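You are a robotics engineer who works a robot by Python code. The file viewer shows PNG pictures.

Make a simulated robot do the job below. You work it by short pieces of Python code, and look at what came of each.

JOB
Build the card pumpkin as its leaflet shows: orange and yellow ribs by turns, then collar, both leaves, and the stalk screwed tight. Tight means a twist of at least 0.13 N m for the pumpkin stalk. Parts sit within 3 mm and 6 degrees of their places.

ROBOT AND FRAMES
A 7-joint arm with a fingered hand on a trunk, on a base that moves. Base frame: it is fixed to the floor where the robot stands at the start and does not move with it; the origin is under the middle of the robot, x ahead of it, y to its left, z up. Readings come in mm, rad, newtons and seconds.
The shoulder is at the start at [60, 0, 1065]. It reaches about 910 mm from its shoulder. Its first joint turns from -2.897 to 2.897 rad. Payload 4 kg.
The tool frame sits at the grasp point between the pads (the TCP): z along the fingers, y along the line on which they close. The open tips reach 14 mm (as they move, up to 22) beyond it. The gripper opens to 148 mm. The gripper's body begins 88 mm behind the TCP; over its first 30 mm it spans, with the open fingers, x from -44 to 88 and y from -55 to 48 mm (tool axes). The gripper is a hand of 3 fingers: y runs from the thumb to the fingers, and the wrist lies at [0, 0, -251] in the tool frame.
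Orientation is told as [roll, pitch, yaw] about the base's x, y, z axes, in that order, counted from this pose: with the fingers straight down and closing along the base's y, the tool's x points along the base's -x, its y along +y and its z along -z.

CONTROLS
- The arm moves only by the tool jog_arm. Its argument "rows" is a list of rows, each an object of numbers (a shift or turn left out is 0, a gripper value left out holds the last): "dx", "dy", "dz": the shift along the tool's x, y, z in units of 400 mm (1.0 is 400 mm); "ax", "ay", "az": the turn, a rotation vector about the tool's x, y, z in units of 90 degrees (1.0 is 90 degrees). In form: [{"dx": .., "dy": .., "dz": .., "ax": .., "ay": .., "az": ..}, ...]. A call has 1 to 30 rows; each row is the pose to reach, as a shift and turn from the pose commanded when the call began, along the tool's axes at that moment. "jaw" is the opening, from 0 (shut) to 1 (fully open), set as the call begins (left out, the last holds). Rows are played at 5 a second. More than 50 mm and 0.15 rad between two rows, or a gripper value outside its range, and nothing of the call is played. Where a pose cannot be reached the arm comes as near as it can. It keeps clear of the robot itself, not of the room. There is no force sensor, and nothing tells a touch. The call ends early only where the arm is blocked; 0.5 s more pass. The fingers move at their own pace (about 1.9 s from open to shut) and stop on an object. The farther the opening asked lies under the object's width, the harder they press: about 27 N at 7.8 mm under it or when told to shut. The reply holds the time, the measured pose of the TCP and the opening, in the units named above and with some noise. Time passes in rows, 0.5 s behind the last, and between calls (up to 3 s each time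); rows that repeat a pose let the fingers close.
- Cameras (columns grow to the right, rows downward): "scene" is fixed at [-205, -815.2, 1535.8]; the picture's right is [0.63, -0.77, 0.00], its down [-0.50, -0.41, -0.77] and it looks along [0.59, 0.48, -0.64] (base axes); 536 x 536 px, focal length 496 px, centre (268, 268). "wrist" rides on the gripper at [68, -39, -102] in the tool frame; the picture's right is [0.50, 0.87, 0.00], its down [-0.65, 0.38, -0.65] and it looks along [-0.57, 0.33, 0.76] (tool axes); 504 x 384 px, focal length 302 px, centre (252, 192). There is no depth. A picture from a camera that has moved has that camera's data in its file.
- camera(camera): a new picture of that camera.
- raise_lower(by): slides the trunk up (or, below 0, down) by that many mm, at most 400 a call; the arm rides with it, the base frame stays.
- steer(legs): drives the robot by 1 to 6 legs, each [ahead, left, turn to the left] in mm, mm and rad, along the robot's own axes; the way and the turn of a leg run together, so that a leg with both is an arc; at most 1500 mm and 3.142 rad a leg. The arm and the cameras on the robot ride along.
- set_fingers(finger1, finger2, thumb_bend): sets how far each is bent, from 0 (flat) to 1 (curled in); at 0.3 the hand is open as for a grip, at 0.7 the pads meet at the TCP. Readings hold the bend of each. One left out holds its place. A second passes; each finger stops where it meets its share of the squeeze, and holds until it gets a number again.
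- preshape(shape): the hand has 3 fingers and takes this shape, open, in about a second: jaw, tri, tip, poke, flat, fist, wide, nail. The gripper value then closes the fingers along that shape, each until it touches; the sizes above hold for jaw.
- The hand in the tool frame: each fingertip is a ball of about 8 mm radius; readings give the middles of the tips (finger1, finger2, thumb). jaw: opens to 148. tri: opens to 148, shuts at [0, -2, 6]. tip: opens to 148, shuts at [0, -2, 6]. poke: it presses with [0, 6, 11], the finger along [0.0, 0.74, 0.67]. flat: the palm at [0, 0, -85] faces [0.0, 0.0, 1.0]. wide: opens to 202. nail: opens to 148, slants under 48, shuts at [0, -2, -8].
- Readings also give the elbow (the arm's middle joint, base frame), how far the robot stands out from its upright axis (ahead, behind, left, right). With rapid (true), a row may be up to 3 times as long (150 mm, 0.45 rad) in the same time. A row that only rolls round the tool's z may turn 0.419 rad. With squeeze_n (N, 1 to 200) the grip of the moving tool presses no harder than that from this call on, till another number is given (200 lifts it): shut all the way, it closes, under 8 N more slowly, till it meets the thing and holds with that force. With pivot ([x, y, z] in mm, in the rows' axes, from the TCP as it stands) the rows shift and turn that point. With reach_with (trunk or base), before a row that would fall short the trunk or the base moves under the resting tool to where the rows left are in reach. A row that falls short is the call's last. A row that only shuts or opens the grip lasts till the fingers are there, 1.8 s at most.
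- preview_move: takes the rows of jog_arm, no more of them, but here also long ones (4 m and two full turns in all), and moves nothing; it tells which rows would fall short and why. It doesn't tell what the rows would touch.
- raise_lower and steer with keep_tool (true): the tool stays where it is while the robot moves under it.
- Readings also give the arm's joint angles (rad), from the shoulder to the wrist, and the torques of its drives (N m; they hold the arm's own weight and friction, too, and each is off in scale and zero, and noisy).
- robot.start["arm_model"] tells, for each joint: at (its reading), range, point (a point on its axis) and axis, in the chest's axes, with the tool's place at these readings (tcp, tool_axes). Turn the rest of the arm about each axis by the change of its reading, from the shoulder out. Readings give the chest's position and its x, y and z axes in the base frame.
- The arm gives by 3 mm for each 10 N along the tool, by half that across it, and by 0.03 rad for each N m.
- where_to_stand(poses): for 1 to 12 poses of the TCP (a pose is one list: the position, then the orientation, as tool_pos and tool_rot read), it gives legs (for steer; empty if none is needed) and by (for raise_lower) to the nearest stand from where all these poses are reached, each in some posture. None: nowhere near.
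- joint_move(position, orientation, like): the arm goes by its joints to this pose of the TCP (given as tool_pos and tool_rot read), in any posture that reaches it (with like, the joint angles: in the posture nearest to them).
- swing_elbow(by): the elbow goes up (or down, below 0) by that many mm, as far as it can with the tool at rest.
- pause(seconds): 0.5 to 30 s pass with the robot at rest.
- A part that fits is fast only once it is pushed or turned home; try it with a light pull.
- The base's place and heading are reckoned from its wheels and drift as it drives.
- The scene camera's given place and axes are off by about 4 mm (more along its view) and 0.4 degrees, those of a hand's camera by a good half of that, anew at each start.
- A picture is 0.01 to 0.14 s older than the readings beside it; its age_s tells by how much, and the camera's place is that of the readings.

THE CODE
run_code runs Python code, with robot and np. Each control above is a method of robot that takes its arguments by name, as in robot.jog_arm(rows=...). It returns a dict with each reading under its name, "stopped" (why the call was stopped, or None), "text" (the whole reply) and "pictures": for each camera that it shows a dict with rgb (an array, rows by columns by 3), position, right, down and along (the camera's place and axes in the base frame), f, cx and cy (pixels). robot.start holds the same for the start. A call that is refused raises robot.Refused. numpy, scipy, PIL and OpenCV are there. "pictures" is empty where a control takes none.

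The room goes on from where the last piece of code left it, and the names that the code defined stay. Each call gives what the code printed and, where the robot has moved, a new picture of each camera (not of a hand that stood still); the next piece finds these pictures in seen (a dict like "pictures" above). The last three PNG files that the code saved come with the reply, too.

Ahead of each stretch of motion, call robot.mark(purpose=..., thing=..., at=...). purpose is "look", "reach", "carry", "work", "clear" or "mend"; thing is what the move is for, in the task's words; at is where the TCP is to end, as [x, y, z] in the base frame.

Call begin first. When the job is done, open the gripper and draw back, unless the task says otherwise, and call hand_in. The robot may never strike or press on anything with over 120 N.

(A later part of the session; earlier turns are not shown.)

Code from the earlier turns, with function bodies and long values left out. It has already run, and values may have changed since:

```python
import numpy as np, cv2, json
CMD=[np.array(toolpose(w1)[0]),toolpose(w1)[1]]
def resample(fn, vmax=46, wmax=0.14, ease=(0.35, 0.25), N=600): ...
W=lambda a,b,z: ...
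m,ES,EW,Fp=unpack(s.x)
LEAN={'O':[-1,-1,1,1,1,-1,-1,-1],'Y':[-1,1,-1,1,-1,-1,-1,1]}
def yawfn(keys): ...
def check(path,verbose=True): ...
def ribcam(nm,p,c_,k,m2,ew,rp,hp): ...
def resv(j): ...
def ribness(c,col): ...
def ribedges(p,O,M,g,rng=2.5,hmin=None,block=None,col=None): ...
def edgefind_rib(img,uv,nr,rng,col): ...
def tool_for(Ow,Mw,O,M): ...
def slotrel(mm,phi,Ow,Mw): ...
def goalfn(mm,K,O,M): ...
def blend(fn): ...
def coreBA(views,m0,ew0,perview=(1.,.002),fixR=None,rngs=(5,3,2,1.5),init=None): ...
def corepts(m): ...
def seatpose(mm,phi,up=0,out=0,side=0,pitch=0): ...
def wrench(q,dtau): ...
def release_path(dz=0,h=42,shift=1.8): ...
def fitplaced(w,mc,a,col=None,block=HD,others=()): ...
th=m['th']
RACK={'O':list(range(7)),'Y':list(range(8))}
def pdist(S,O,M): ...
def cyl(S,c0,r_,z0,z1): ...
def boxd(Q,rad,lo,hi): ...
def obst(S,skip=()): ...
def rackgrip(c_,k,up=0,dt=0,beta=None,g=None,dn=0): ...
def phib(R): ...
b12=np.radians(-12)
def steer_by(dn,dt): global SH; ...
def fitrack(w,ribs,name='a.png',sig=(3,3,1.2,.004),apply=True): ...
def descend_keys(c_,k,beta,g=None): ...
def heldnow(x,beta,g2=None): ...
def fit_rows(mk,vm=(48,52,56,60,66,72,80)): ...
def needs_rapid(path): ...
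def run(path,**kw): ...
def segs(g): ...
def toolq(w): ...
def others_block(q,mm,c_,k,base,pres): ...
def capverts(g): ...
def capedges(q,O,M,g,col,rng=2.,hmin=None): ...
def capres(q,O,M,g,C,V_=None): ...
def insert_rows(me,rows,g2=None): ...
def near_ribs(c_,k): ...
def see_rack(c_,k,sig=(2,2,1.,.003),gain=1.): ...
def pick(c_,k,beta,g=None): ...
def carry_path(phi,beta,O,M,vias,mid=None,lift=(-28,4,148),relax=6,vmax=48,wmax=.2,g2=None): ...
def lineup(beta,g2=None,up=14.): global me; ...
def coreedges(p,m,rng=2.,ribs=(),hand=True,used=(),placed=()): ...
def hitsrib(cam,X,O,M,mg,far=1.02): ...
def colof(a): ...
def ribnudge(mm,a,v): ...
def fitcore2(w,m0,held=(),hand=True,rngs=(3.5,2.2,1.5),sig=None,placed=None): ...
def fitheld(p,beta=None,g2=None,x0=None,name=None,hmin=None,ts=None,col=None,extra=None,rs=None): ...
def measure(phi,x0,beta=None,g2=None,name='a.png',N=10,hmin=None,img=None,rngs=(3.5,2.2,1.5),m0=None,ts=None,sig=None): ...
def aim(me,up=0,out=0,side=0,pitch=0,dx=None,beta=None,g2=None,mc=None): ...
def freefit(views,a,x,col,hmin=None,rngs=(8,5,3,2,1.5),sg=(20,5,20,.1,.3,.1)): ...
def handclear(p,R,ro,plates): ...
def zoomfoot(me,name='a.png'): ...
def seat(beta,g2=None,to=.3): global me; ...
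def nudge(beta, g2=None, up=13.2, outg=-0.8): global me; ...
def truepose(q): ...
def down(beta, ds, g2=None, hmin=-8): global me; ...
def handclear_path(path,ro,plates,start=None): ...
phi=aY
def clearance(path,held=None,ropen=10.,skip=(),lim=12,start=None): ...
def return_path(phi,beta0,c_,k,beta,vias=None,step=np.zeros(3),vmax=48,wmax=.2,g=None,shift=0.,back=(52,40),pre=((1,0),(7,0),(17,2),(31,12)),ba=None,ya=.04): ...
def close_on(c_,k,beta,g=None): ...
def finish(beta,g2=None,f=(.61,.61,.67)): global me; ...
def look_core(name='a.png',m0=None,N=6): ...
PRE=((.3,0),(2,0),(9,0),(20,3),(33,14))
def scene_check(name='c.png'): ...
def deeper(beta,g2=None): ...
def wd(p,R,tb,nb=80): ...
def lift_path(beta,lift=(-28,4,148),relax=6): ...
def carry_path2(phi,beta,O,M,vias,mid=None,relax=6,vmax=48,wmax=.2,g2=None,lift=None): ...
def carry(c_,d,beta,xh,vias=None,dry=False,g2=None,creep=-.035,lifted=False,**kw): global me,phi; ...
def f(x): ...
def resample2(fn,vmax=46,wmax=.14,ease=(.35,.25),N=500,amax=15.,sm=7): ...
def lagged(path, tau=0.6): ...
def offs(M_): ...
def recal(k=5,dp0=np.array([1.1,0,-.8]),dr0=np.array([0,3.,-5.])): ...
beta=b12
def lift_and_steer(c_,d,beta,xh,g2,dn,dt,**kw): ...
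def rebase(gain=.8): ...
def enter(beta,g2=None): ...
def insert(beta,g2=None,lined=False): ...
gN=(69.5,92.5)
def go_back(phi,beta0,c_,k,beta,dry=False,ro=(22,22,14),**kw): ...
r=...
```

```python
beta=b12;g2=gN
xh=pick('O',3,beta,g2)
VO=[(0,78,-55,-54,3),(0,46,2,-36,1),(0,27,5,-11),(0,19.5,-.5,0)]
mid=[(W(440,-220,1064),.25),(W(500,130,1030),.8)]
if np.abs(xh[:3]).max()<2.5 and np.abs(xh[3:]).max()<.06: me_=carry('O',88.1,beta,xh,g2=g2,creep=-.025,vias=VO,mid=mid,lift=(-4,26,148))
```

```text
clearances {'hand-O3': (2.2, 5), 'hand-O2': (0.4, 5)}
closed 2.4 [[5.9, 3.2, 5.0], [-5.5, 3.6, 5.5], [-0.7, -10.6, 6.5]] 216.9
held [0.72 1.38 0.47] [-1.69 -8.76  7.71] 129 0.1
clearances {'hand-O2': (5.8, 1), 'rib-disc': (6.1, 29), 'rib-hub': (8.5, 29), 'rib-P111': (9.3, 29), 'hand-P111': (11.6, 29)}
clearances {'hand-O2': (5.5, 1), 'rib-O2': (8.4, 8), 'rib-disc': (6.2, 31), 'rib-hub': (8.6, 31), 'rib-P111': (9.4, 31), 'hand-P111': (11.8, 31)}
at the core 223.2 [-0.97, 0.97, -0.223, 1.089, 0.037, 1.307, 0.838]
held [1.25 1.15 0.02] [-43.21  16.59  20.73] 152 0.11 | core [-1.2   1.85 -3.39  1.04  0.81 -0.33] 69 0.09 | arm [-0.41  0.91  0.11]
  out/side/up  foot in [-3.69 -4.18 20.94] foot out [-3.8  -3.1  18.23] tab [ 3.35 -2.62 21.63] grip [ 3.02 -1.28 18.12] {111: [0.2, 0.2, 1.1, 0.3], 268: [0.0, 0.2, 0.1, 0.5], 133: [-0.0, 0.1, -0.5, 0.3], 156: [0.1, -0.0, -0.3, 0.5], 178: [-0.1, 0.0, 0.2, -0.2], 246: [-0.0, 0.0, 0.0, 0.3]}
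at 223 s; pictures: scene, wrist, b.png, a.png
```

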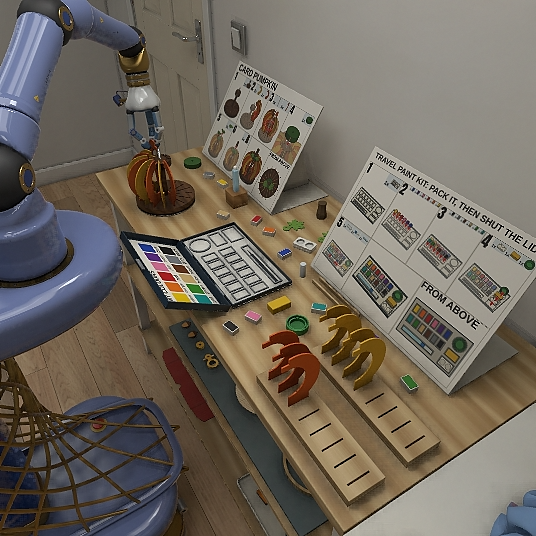

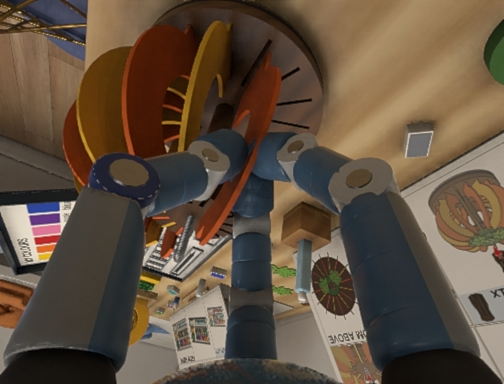

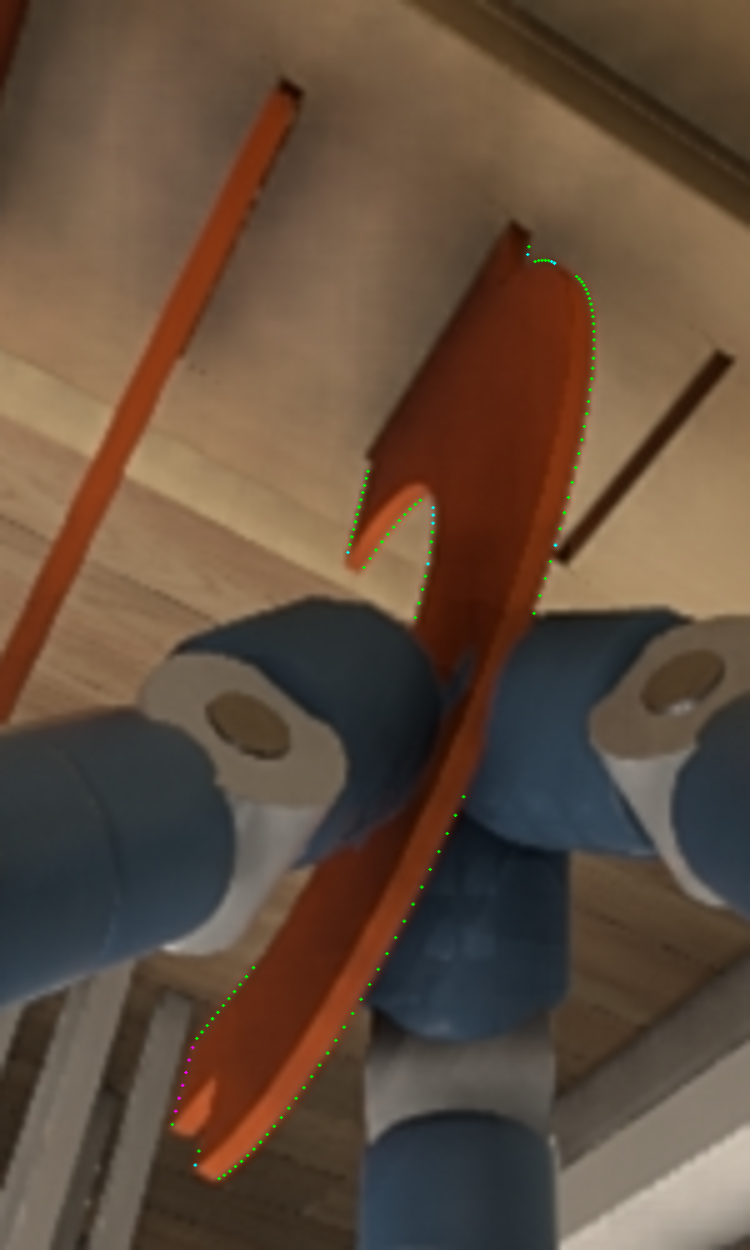

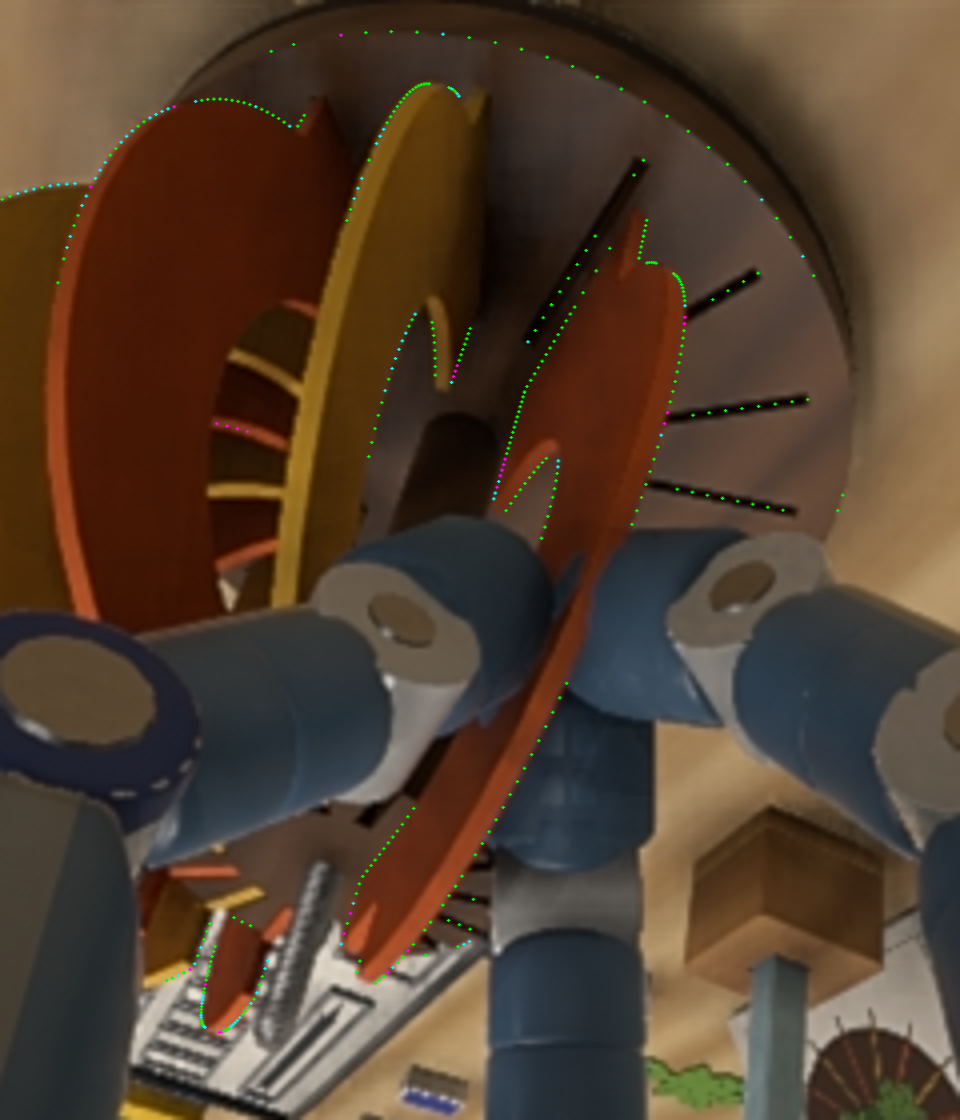

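```python
print(insert(beta,g2))
```

```text
held [1.43 1.21 0.15] [-44.07  20.75  21.38] 113 0.1 | core [-1.53  1.07 -2.55 -0.83  2.44 -1.82] 63 0.12 | arm [-0.56  0.44 -1.33]
  out/side/up  foot in [-1.07 -0.22 16.13] foot out [-1.1  -0.07 14.53] tab [ 3.11 -0.27 16.6 ] grip [ 2.95 -0.08 14.53] {111: [0.2, 0.3, 1.1, 0.6], 268: [-0.0, 0.1, 0.1, 0.4], 133: [-0.1, 0.1, -0.5, 0.4], 156: [0.1, -0.1, -0.4, 0.3], 178: [-0.0, 0.0, 0.1, 0.1], 246: [-0.0, 0.0, 0.1, 0.4]}
held [1.53 1.22 0.16] [-43.96  22.09  21.2 ] 110 0.1 | core [-1.81  0.42 -5.08  0.13  1.97  1.98] 66 0.08 | arm [-0.57 -0.15 -0.74]
  out/side/up  foot in [-1.32 -0.41 14.06] foot out [-1.36 -0.26 12.47] tab [ 2.84 -0.69 14.53] grip [ 2.68 -0.49 12.46] {111: [0.2, 0.2, 1.0, 0.5], 268: [-0.0, 0.0, 0.2, 0.6], 133: [-0.1, 0.1, -0.6, 0.2], 156: [0.1, -0.0, -0.3, 0.4], 178: [-0.1, 0.0, 0.3, -0.1], 246: [-0.0, 0.0, 0.2, 0.4]}
held [1.78 1.29 0.08] [-44.91  27.29  21.7 ] 113 0.1 | core [-1.68  1.29 -3.77  0.24  2.48  0.29] 70 0.09 | arm [-0.48  0.73  0.01]
  out/side/up  foot in [-1.09 -0.37 11.72] foot out [-1.13 -0.18  9.89] tab [ 3.7  -0.61 12.24] grip [ 3.51 -0.36  9.87] {111: [0.2, 0.3, 1.1, 0.3], 268: [-0.0, 0.2, 0.1, 0.7], 133: [-0.1, 0.1, -0.6, 0.3], 156: [0.2, -0.1, -0.3, 0.2], 178: [-0.1, -0.0, 0.3, -0.3], 246: [-0.0, 0.0, 0.1, 0.4]}
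force [ 0.13 -0.22 -0.02]
held [1.8 1.3 0.1] [-46.68  26.78  22.69] 102 0.09 | core [-1.4   0.33 -4.11 -0.03  1.41  1.38] 78 0.09 | arm [-0.33 -0.13 -0.16]
  out/side/up  foot in [-0.98 -0.1   7.16] foot out [-1.02  0.08  5.37] tab [ 3.7  -0.2   7.68] grip [3.52 0.03 5.36] {111: [0.2, 0.2, 1.0, 0.3], 268: [-0.0, 0.0, 0.2, 0.4], 133: [-0.1, 0.1, -0.6, 0.2], 156: [0.1, -0.0, -0.3, 0.4], 178: [-0.0, -0.0, 0.3, -0.3], 246: [0.0, -0.0, 0.2, 0.1]}
force [ 0.17  0.1  -0.35]
force [ 0.12 -0.04  1.06]
held [1.82 1.29 0.09] [-46.34  29.34  23.12] 92 0.1 | core [-0.97  0.92 -2.22  0.13  4.48 -3.16] 83 0.09 | arm [ 0.07 -0.27  0.13]
  out/side/up  foot in [-1.04 -0.33 -0.44] foot out [-1.04 -0.47 -0.6 ] tab [-0.63 -0.02 -0.39] grip [-0.65 -0.21 -0.59] {111: [0.2, 0.2, 1.1, 0.4], 268: [-0.0, 0.1, 0.1, 0.3], 133: [-0.0, 0.1, -0.5, 0.3], 156: [0.1, -0.0, -0.2, 0.5], 178: [-0.1, -0.0, 0.5, -1.2], 246: [0.0, -0.0, 0.1, 0.0]}
[[12.9, 8.6, 4.8], [-13.1, 8.1, 4.7], [0.2, -14.4, 5.6]] [0.66, 0.67, 0.66]
{88: [-0.2, -0.1, 0.4, 0.4], 111: [0.2, 0.2, 1.0, 0.3], 268: [-0.0, 0.0, 0.1, 0.4], 133: [-0.1, 0.1, -0.5, 0.3], 156: [0.1, 0.0, -0.2, 0.7], 178: [-0.1, -0.0, 0.3, -0.8]} [-0.76  0.15 -0.    0.4   0.    0.  ]
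True
at 228 s; pictures: scene, wrist, a.png
```

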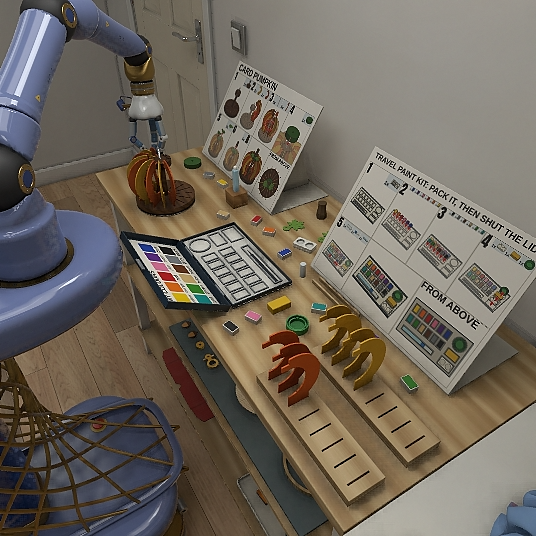

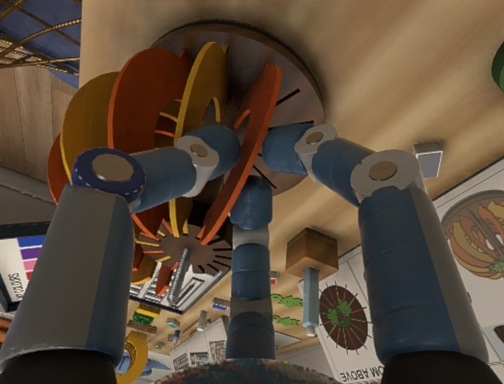

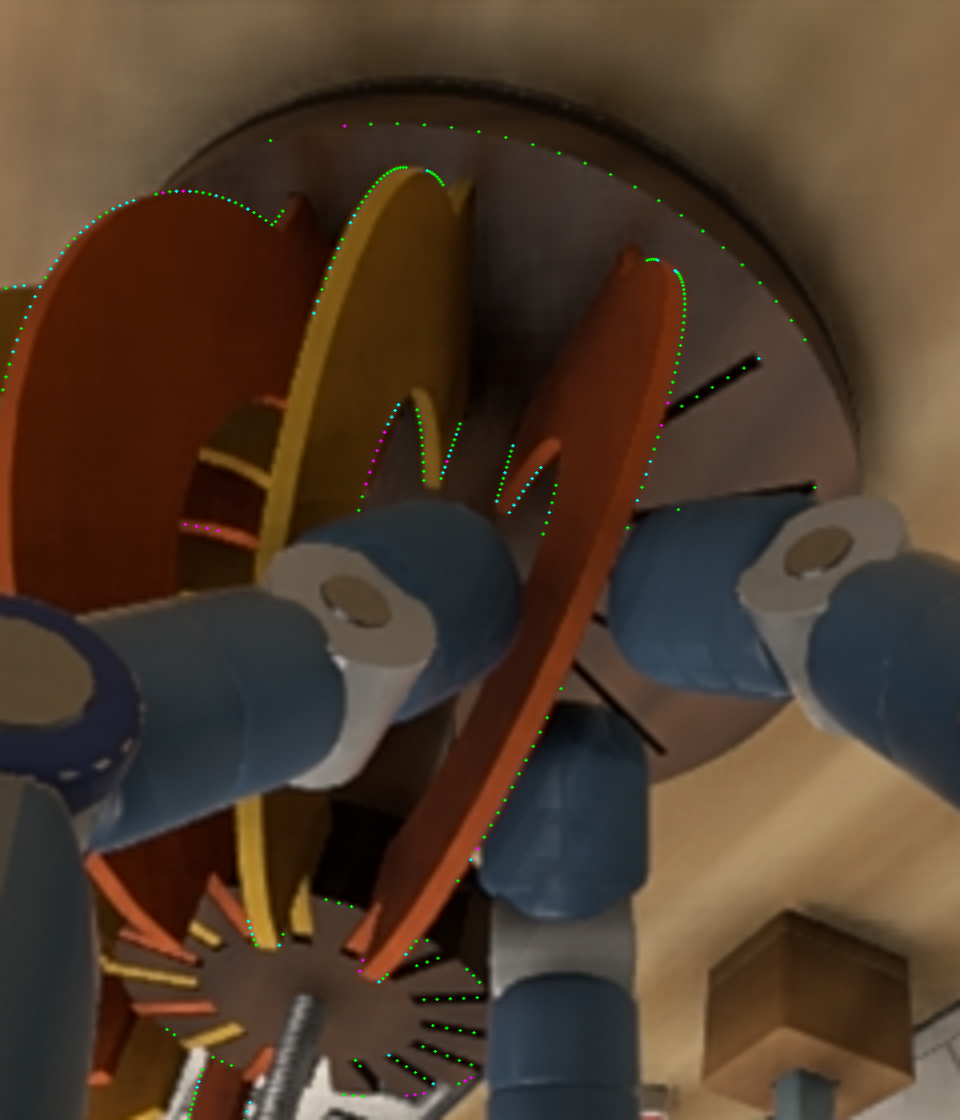

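```python
b11=np.radians(-11)
r=go_back(phi,beta,'Y',0,b11,g=gN,ro=(22,22,14.4),shift=.4,pre=PRE,back=(32,60,4),ba=np.radians(-6),vias=[(W(478,200,1008),.8,2),(W(505,-200,1003),.17,3)])
if isinstance(r,dict):
    def near_ribs(c_,k):
        L=[(c_,j) for j in RACK[c_] if k-3<=j<=k+2]
        if c_=='Y': L+=[('O',j) for j in RACK['O'] if k-3<=j<=k+1]
        return L
    see_rack('Y',0,sig=(3,3,1.5,.003))
```

```text
clearances {'hand-hub': (7.9, 1), 'hand-P111': (-0.7, 1), 'hand-P88': (1.6, 4)}
clearances {'hand-P88': (3.6, 1)}
clearances {}
at the rack 234.1 [0.386, 1.07, -0.632, 0.899, 0.414, 1.44, 0.723]
rack shift n,t,z [-0.65  1.28 -0.65] turn 0.2 leans {('Y', 0): -28.0, ('Y', 1): 30.0, ('Y', 2): -44.0, ('O', 0): -30.0, ('O', 1): -32.0} [106, 81, 55, 35, 75]
in command space [-1.07 -0.05 -0.7 ]
at 234 s; pictures: scene, wrist, c.png
```

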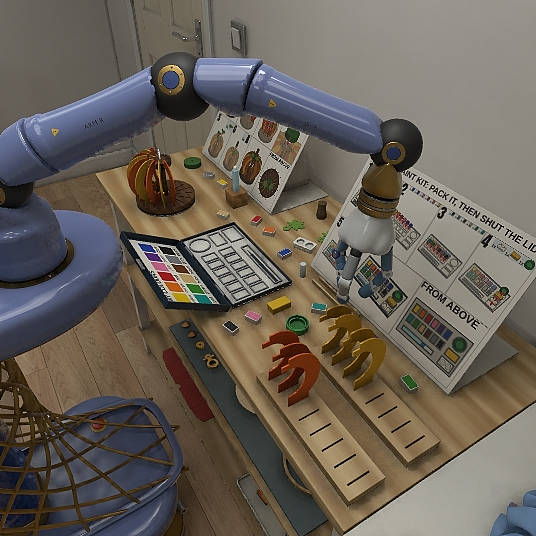

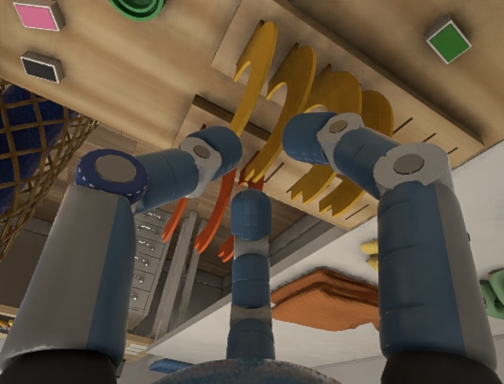

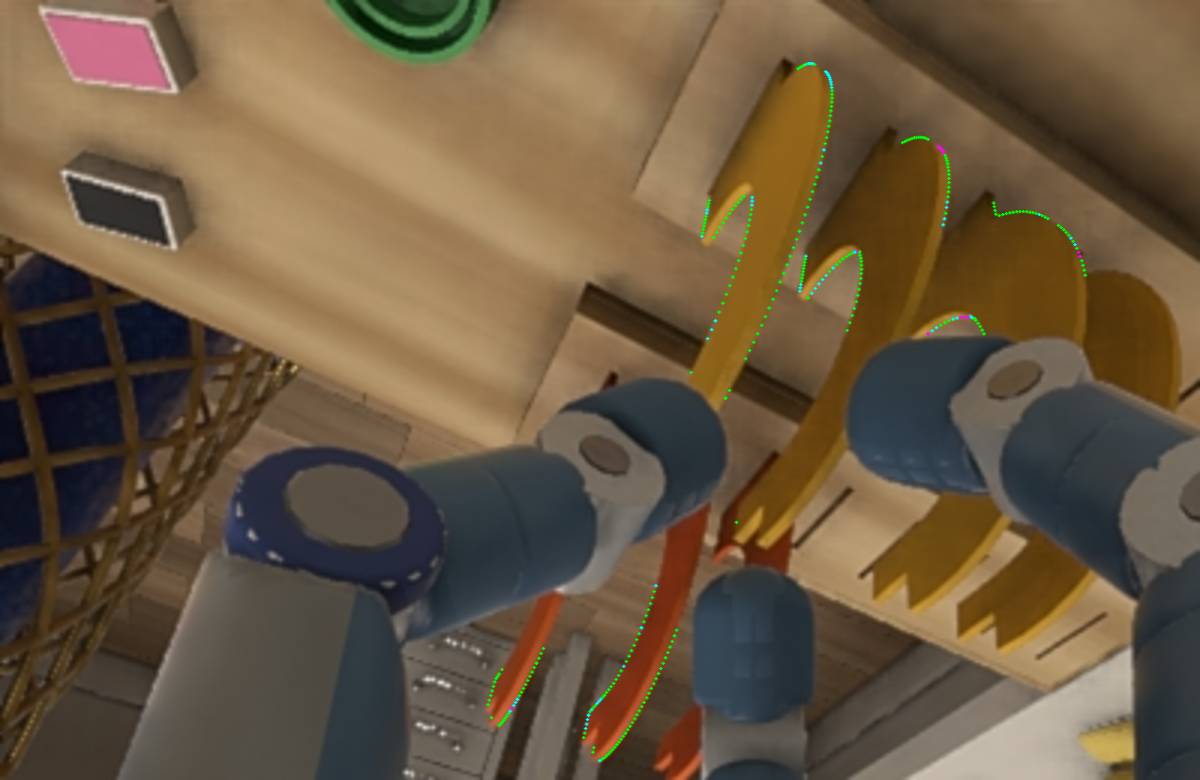

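```python
beta=b11;g2=gN
path=resample(blend(yawfn([(CMD[0],th,beta)]+descend_keys('Y',0,beta,g2))),vmax=20,ease=(.5,.25));cl=clearance(path,ropen=17,lim=6)
if min(v[0] for v in cl.values())>-5.3:
    xh=pick('Y',0,beta,g2)
    VO=[(0,78,-50,-56,3),(0,46,0,-36,2),(0,27,4,-11),(0,19.5,-.5,0)]
    mid=[(W(495,-150,1062),.25),(W(505,140,1030),.8)]
    if np.abs(xh[:3]).max()<2.5 and np.abs(xh[3:]).max()<.06: me_=carry('Y',65.6,beta,xh,g2=g2,creep=-.025,vias=VO,mid=mid,lift=(-18,22,146),relax=7)
```

```text
clearances {'hand-Y0': (0.6, 5), 'hand-Y1': (-5.7, 4)}
at 234 s; pictures: none, as the robot has not moved
```

```python
LEAN['Y'][0]=-.4
path=resample(blend(yawfn([(CMD[0],th,beta)]+descend_keys('Y',0,beta,g2))),vmax=20,ease=(.5,.25));cl=clearance(path,ropen=17,lim=6)
if min(v[0] for v in cl.values())>-5.3:
    xh=pick('Y',0,beta,g2)
    VO=[(0,78,-50,-56,3),(0,46,0,-36,2),(0,27,4,-11),(0,19.5,-.5,0)]
    mid=[(W(495,-150,1062),.25),(W(505,140,1030),.8)]
    if np.abs(xh[:3]).max()<2.5 and np.abs(xh[3:]).max()<.06: me_=carry('Y',65.6,beta,xh,g2=g2,creep=-.025,vias=VO,mid=mid,lift=(-18,22,146),relax=7)
```

```text
clearances {'hand-Y0': (1.5, 5), 'hand-Y1': (-4.6, 5)}
clearances {'hand-Y0': (1.5, 5), 'hand-Y1': (-4.6, 5)}
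closed 3.7 [[6.7, 5.8, 4.9], [-6.5, 3.9, 5.0], [0.3, -10.4, 6.1]] 236.6
held [ 0.19  1.33 -0.28] [-2.28 -9.6  -6.05] 121 0.13
clearances {'hand-Y1': (6.7, 1), 'rib-disc': (6.1, 27), 'rib-hub': (8.5, 27), 'rib-P88': (9.3, 27)}
clearances {'hand-Y1': (6.6, 1), 'rib-disc': (6.2, 29), 'rib-hub': (8.6, 29), 'rib-P88': (9.4, 29)}
at the core 242.5 [-0.881, 1.044, -0.241, 0.935, 0.14, 1.407, 1.1]
held [ 0.37  1.48 -0.08] [-46.55  -6.93  -2.92] 154 0.12 | core [-1.11  2.43 -1.67 -0.17  0.99  0.38] 62 0.12 | arm [-0.12  1.82 -0.31]
  out/side/up  foot in [-0.41 -3.62 21.19] foot out [-0.44 -2.93 19.64] tab [ 3.61 -1.98 21.63] grip [ 3.45 -1.13 19.63] {88: [0.2, -0.1, 0.5, 0.1], 268: [0.0, -0.2, 0.4, 1.3], 111: [0.1, 0.1, 1.1, 0.7], 246: [0.0, 0.2, -0.4, -0.4], 133: [-0.0, 0.1, -0.4, 0.5], 156: [0.0, 0.0, -0.1, 0.2]}
at 242 s; pictures: scene, wrist, b.png, a.png
```

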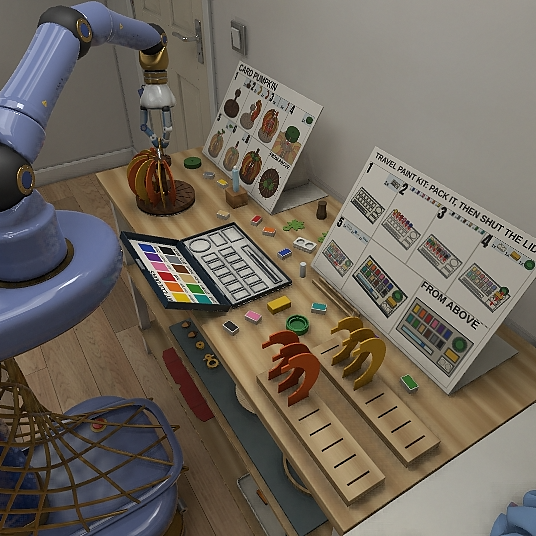

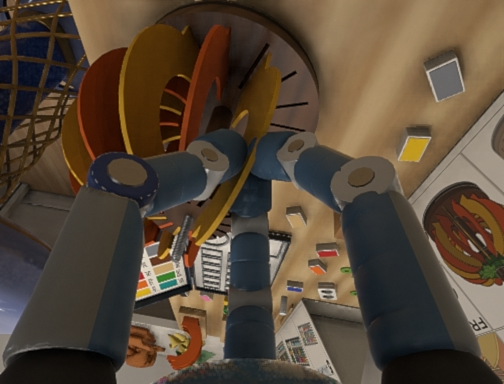

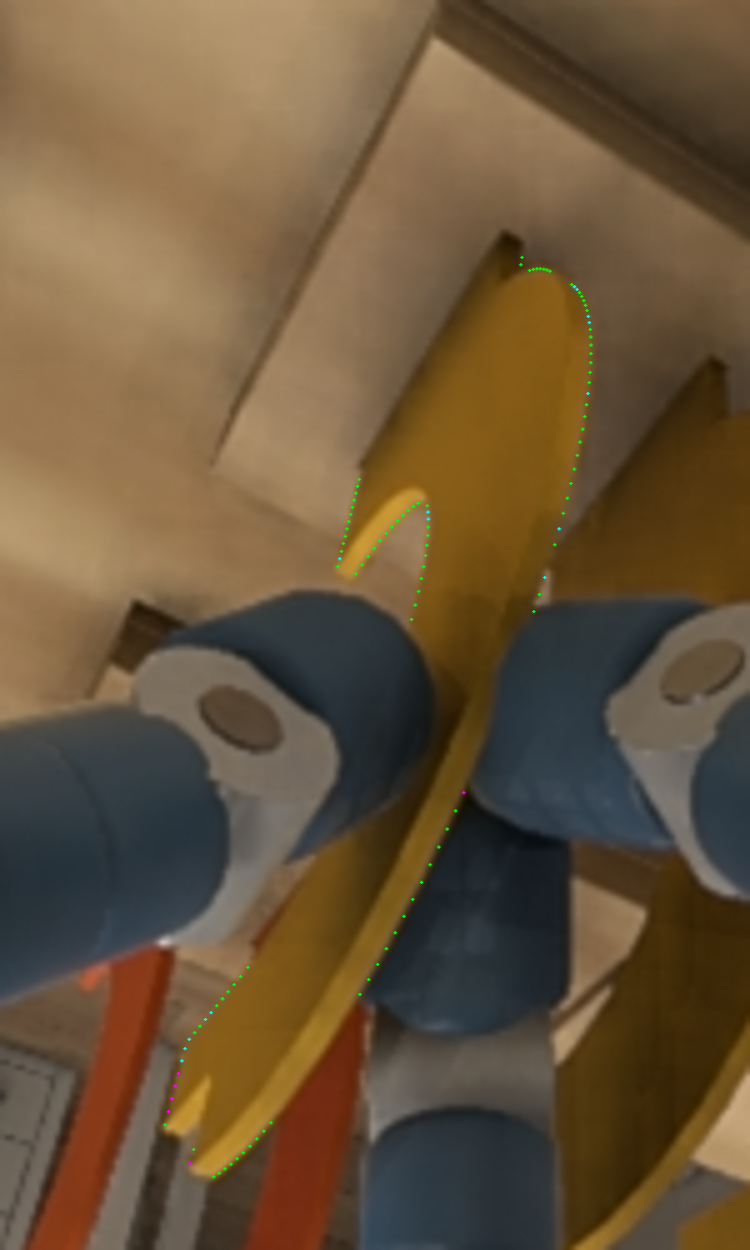

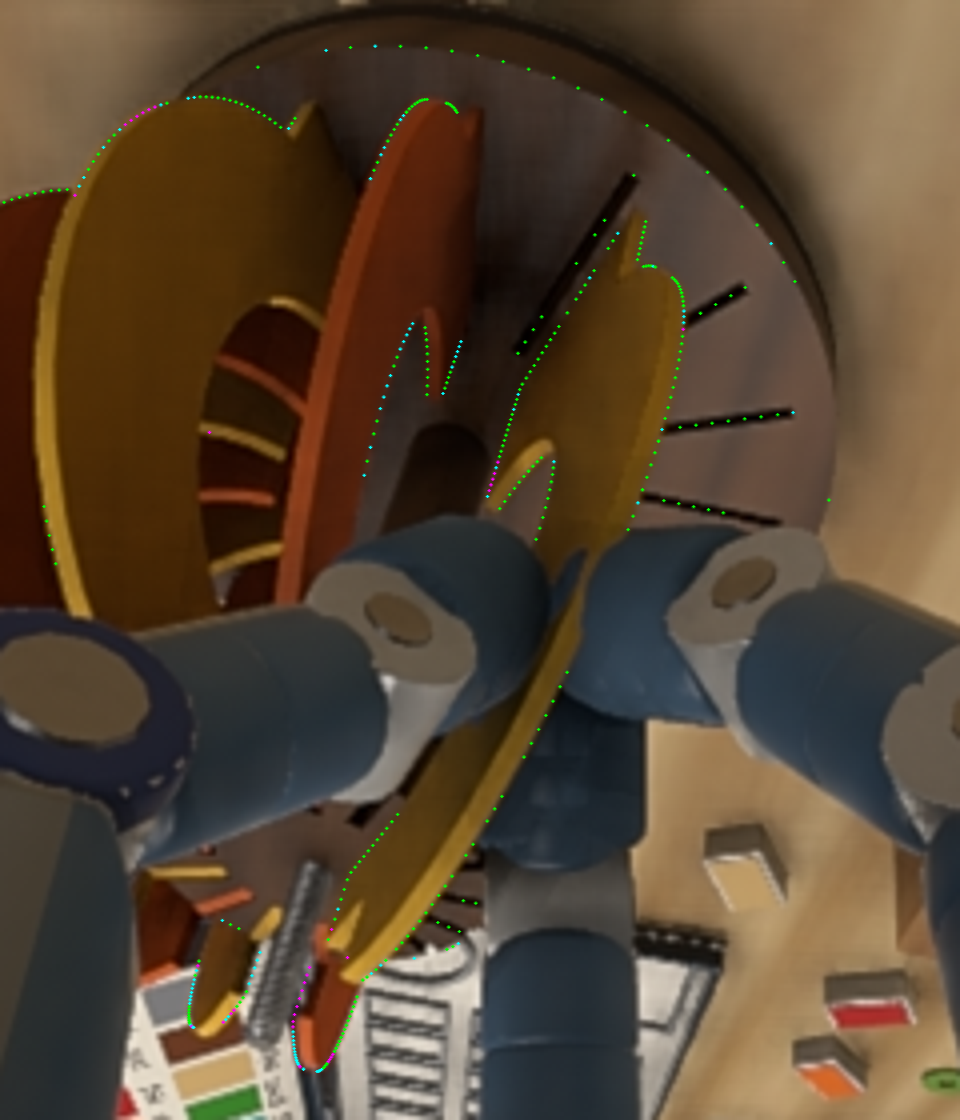

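```python
print(insert(beta,g2))
```

```text
held [0.46 1.52 0.02] [-46.68  -4.84  -4.44] 121 0.11 | core [-0.22  0.96 -5.59  0.79  2.01  0.76] 68 0.11 | arm [0.53 0.17 0.23]
  out/side/up  foot in [-1.82 -0.29 15.28] foot out [-1.85 -0.46 13.74] tab [ 2.22  0.38 15.74] grip [ 2.07  0.15 13.74] {88: [0.1, -0.0, 0.4, 0.2], 268: [-0.1, 0.1, 0.3, 0.4], 246: [0.0, 0.2, -0.2, -0.2], 111: [0.1, 0.1, 1.0, 0.6], 133: [-0.0, 0.1, -0.4, 0.5], 156: [-0.0, -0.0, 0.2, -0.2]}
held [0.5  1.55 0.15] [-46.86  -6.51  -4.39] 118 0.13 | core [-0.81  1.2  -3.09 -0.73  4.49  0.93] 73 0.09 | arm [-0.08 -0.01 -1.47]
  out/side/up  foot in [-1.33 -0.17 14.07] foot out [-1.35 -0.41 12.69] tab [ 2.28  0.45 14.48] grip [ 2.15  0.11 12.7 ] {88: [0.1, 0.1, 0.5, 0.3], 268: [-0.1, 0.2, 0.3, 0.4], 246: [0.0, 0.2, -0.1, 0.1], 111: [0.1, 0.1, 1.0, 0.5], 133: [-0.0, 0.1, -0.4, 0.4], 156: [0.0, 0.0, -0.1, 0.4]}
held [ 0.95  1.63 -0.05] [-47.63   4.19  -3.33] 116 0.09 | core [-0.92  0.78 -2.52 -1.57  3.22 -0.43] 72 0.07 | arm [ 0.23 -0.07 -1.86]
  out/side/up  foot in [-0.81 -0.15 11.38] foot out [-0.85 -0.36  9.55] tab [ 3.98  0.4  11.9 ] grip [3.79 0.11 9.53] {88: [0.1, 0.2, 0.4, 0.4], 268: [-0.0, 0.2, 0.3, 0.3], 246: [0.0, 0.2, -0.1, 0.2], 111: [0.1, 0.1, 0.9, 0.5], 133: [0.0, 0.0, -0.5, 0.3], 223: [0.0, -0.0, 0.1, -0.0]}
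force [-0.1   0.18  0.33]
held [ 1.3   1.68 -0.13] [-44.08  17.73   4.62] 111 0.12 | core [-1.57  1.94 -5.01 -0.04  2.29  0.91] 79 0.07 | arm [-0.61  1.69 -0.08]
  out/side/up  foot in [-1.58 -0.07  7.82] foot out [-1.65  0.09  5.42] tab [4.69 0.02 8.46] grip [4.42 0.21 5.36] {88: [0.1, 0.2, 0.5, 0.4], 268: [-0.0, 0.2, 0.3, 0.2], 246: [0.0, 0.1, -0.1, 0.0], 111: [0.1, 0.1, 0.8, 0.3], 133: [-0.0, 0.0, -0.5, 0.3]}
force [ 0.   -0.19 -0.23]
force [0.22 0.22 1.  ]
held [ 1.32  1.71 -0.07] [-43.14  11.95   2.86] 107 0.15 | core [ 0.04  0.63 -4.39  0.07  2.11  1.54] 79 0.09 | arm [ 0.58  0.09 -0.43]
  out/side/up  foot in [-0.63 -0.06 -0.95] foot out [-0.63  0.07 -0.86] tab [-0.86 -0.38 -0.98] grip [-0.85 -0.21 -0.86] {88: [0.1, 0.2, 0.4, 0.4], 268: [-0.1, 0.2, 0.3, 0.2], 246: [0.0, 0.1, -0.1, -0.1], 111: [0.1, 0.1, 1.1, 0.7], 133: [0.0, 0.1, -0.3, 0.8], 156: [0.0, 0.0, -0.0, 0.4]}
[[12.6, 6.9, 4.5], [-12.9, 7.7, 4.7], [-0.1, -13.6, 5.9]] [0.67, 0.66, 0.67]
{66: [-0.2, -0.0, -0.3, 0.4], 88: [0.2, 0.3, 0.5, 0.4], 268: [-0.1, 0.2, 0.3, 0.3], 246: [0.1, 0.1, -0.0, 0.1], 111: [0.1, 0.1, 1.1, 0.7], 133: [0.0, 0.1, -0.3, 0.8]} [-0.1   0.66 -0.    0.43  0.    0.  ]
True
at 248 s; pictures: scene, wrist, a.png
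```

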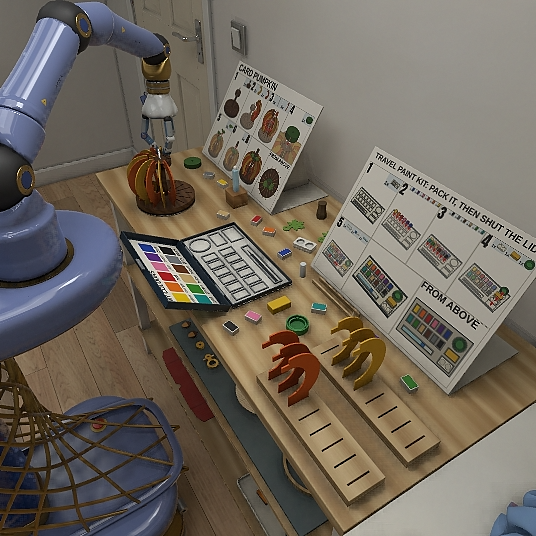

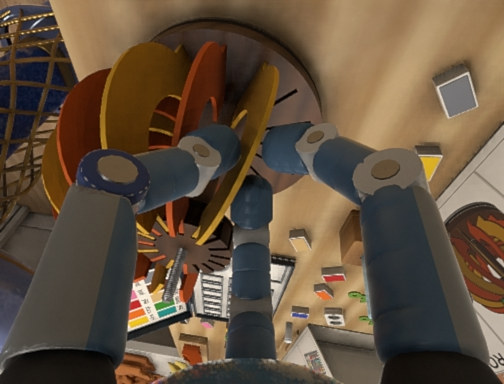

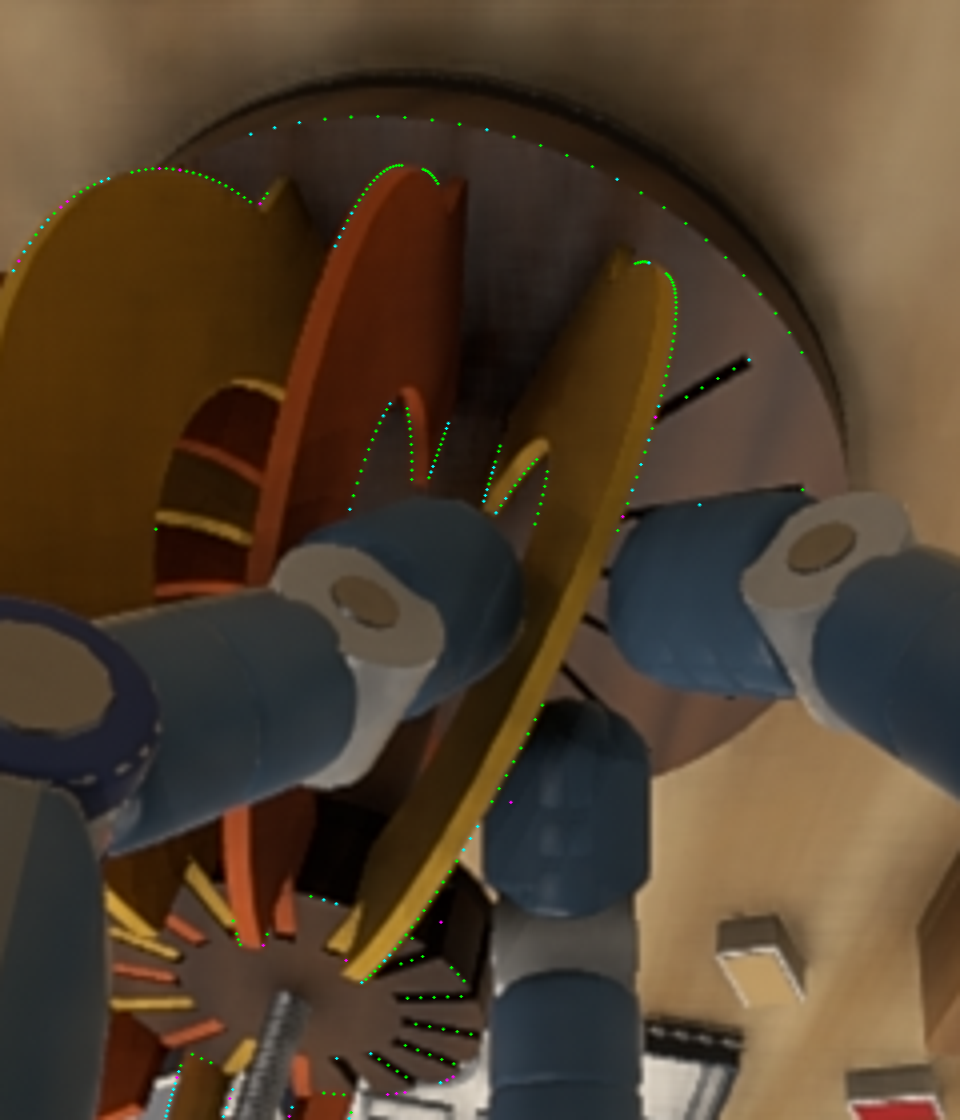

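```python
PRE2=((.3,0),(2,0),(9,0),(19,3),(28,14))
r=go_back(phi,beta,'O',2,b11,g=gN,ro=(22,22,14.),shift=-.1,pre=PRE2,back=(24,58,8),ba=np.radians(-5),vias=[(W(495,190,1005),.8,2),(W(430,-240,1003),.17,2)])
if isinstance(r,dict): see_rack('O',2,sig=(3,3,1.5,.003));scene_check('a.png')
```

```text
clearances {'hand-hub': (8.9, 1), 'hand-P88': (-0.2, 1), 'hand-P66': (0.8, 1)}
clearances {'hand-P66': (4.3, 1)}
clearances {}
at the rack 253.9 [0.49, 0.915, -0.654, 1.243, 0.363, 1.246, 0.473]
rack shift n,t,z [ 1.71  2.14 -1.47] turn -1.0 leans {('O', 0): -24.0, ('O', 1): -29.0, ('O', 2): 28.0} [97, 74, 111]
in command space [ 1.15  0.5  -0.78]
at 254 s; pictures: scene, wrist, c.png, a.png
```

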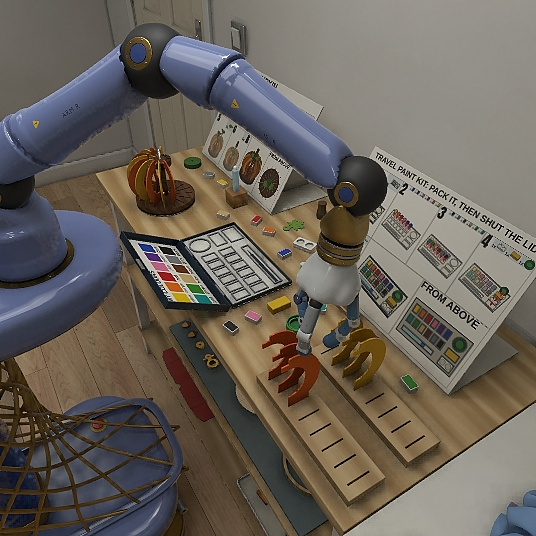

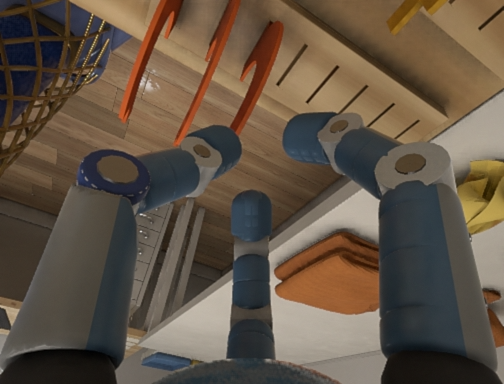

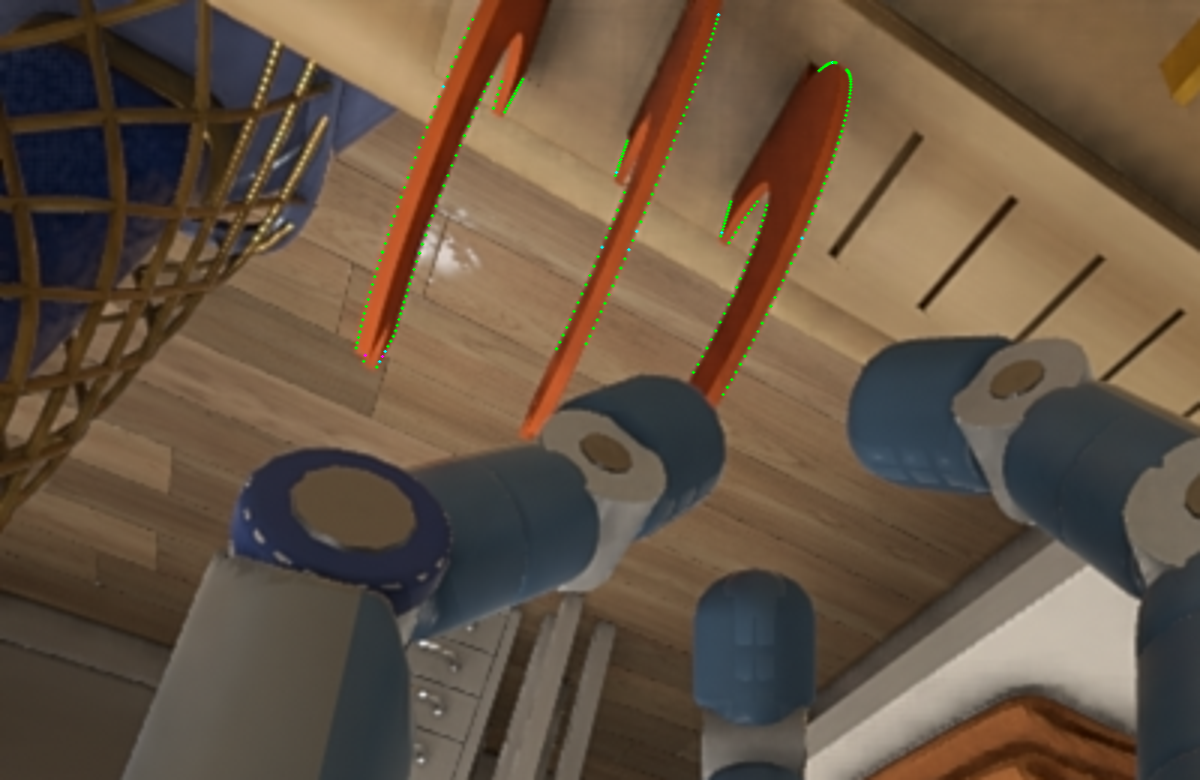

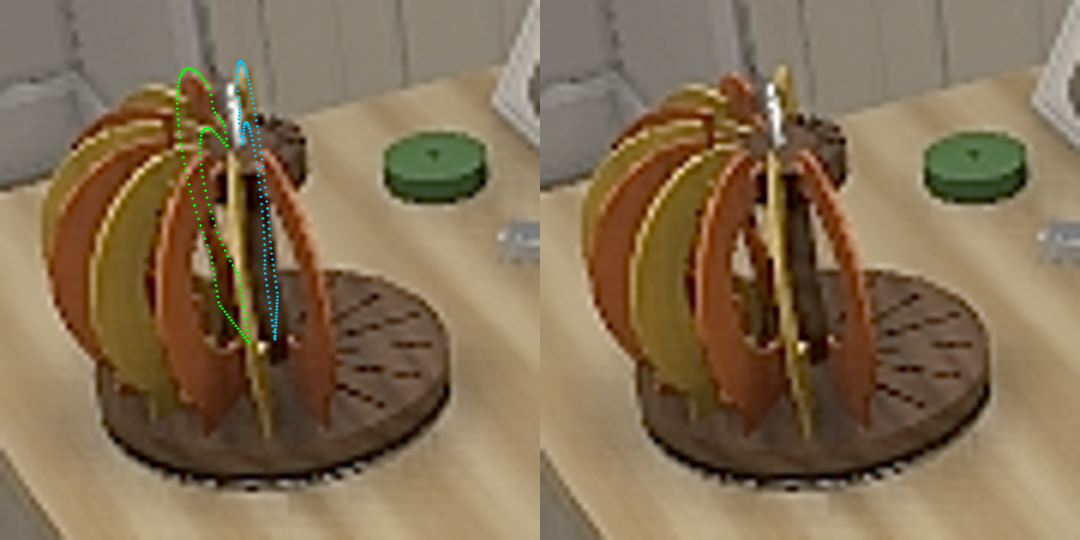

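```python
beta=b11;g2=gN
xh=pick('O',2,beta,g2)
VO=[(0,72,-33,-88,3),(0,44,0,-42,2),(0,27,4,-12),(0,19.5,-.5,0)]
mid=[(W(455,-200,1062),.25),(W(528,100,1030),.8)]
if np.abs(xh[:3]).max()<2.5 and np.abs(xh[3:]).max()<.06: me_=carry('O',43.1,beta,xh,g2=g2,creep=-.035,vias=VO,mid=mid,lift=(-2,24,148),relax=6)
```

```text
clearances {'hand-O1': (-4.6, 5), 'hand-O2': (2.4, 5)}
closed 0.1 [[6.6, 4.5, 5.5], [-5.4, 4.8, 5.8], [0.1, -8.7, 5.5]] 256.6
held [1.34 0.26 0.23] [ 3.61 -9.31 13.42] 131 0.09
clearances {'hand-O1': (5.6, 1), 'rib-disc': (6.1, 27), 'rib-hub': (8.5, 27), 'rib-P66': (9.3, 27), 'hand-P66': (10.5, 27)}
clearances {'hand-O1': (5.3, 1), 'rib-O1': (9.2, 8), 'rib-disc': (6.2, 29), 'rib-hub': (8.6, 29), 'rib-P66': (9.4, 29), 'hand-P66': (10.7, 29)}
at the core 262.5 [-0.81, 1.07, -0.278, 0.894, 0.25, 1.442, 1.398]
held [ 1.73  0.81 -0.01] [-77.7  -38.12  38.39] 152 0.11 | core [ 0.88  1.08 -1.45  0.47  2.04  0.66] 70 0.12 | arm [ 0.54  0.39 -1.19]
  out/side/up  foot in [ 2.63 -6.58 17.93] foot out [ 2.6  -5.04 17.82] tab [ 2.76 -2.03 17.86] grip [ 2.72 -0.18 17.7 ] {66: [-0.0, 0.1, 0.1, 0.5], 223: [-0.0, 0.2, -0.1, 0.1], 88: [-0.0, 0.2, 0.6, 0.7], 111: [0.1, -0.0, 0.9, 0.5], 268: [-0.0, 0.1, 0.3, -0.0], 246: [0.0, -0.2, -0.2, -0.0]}
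at 263 s; pictures: scene, wrist, b.png, a.png
```

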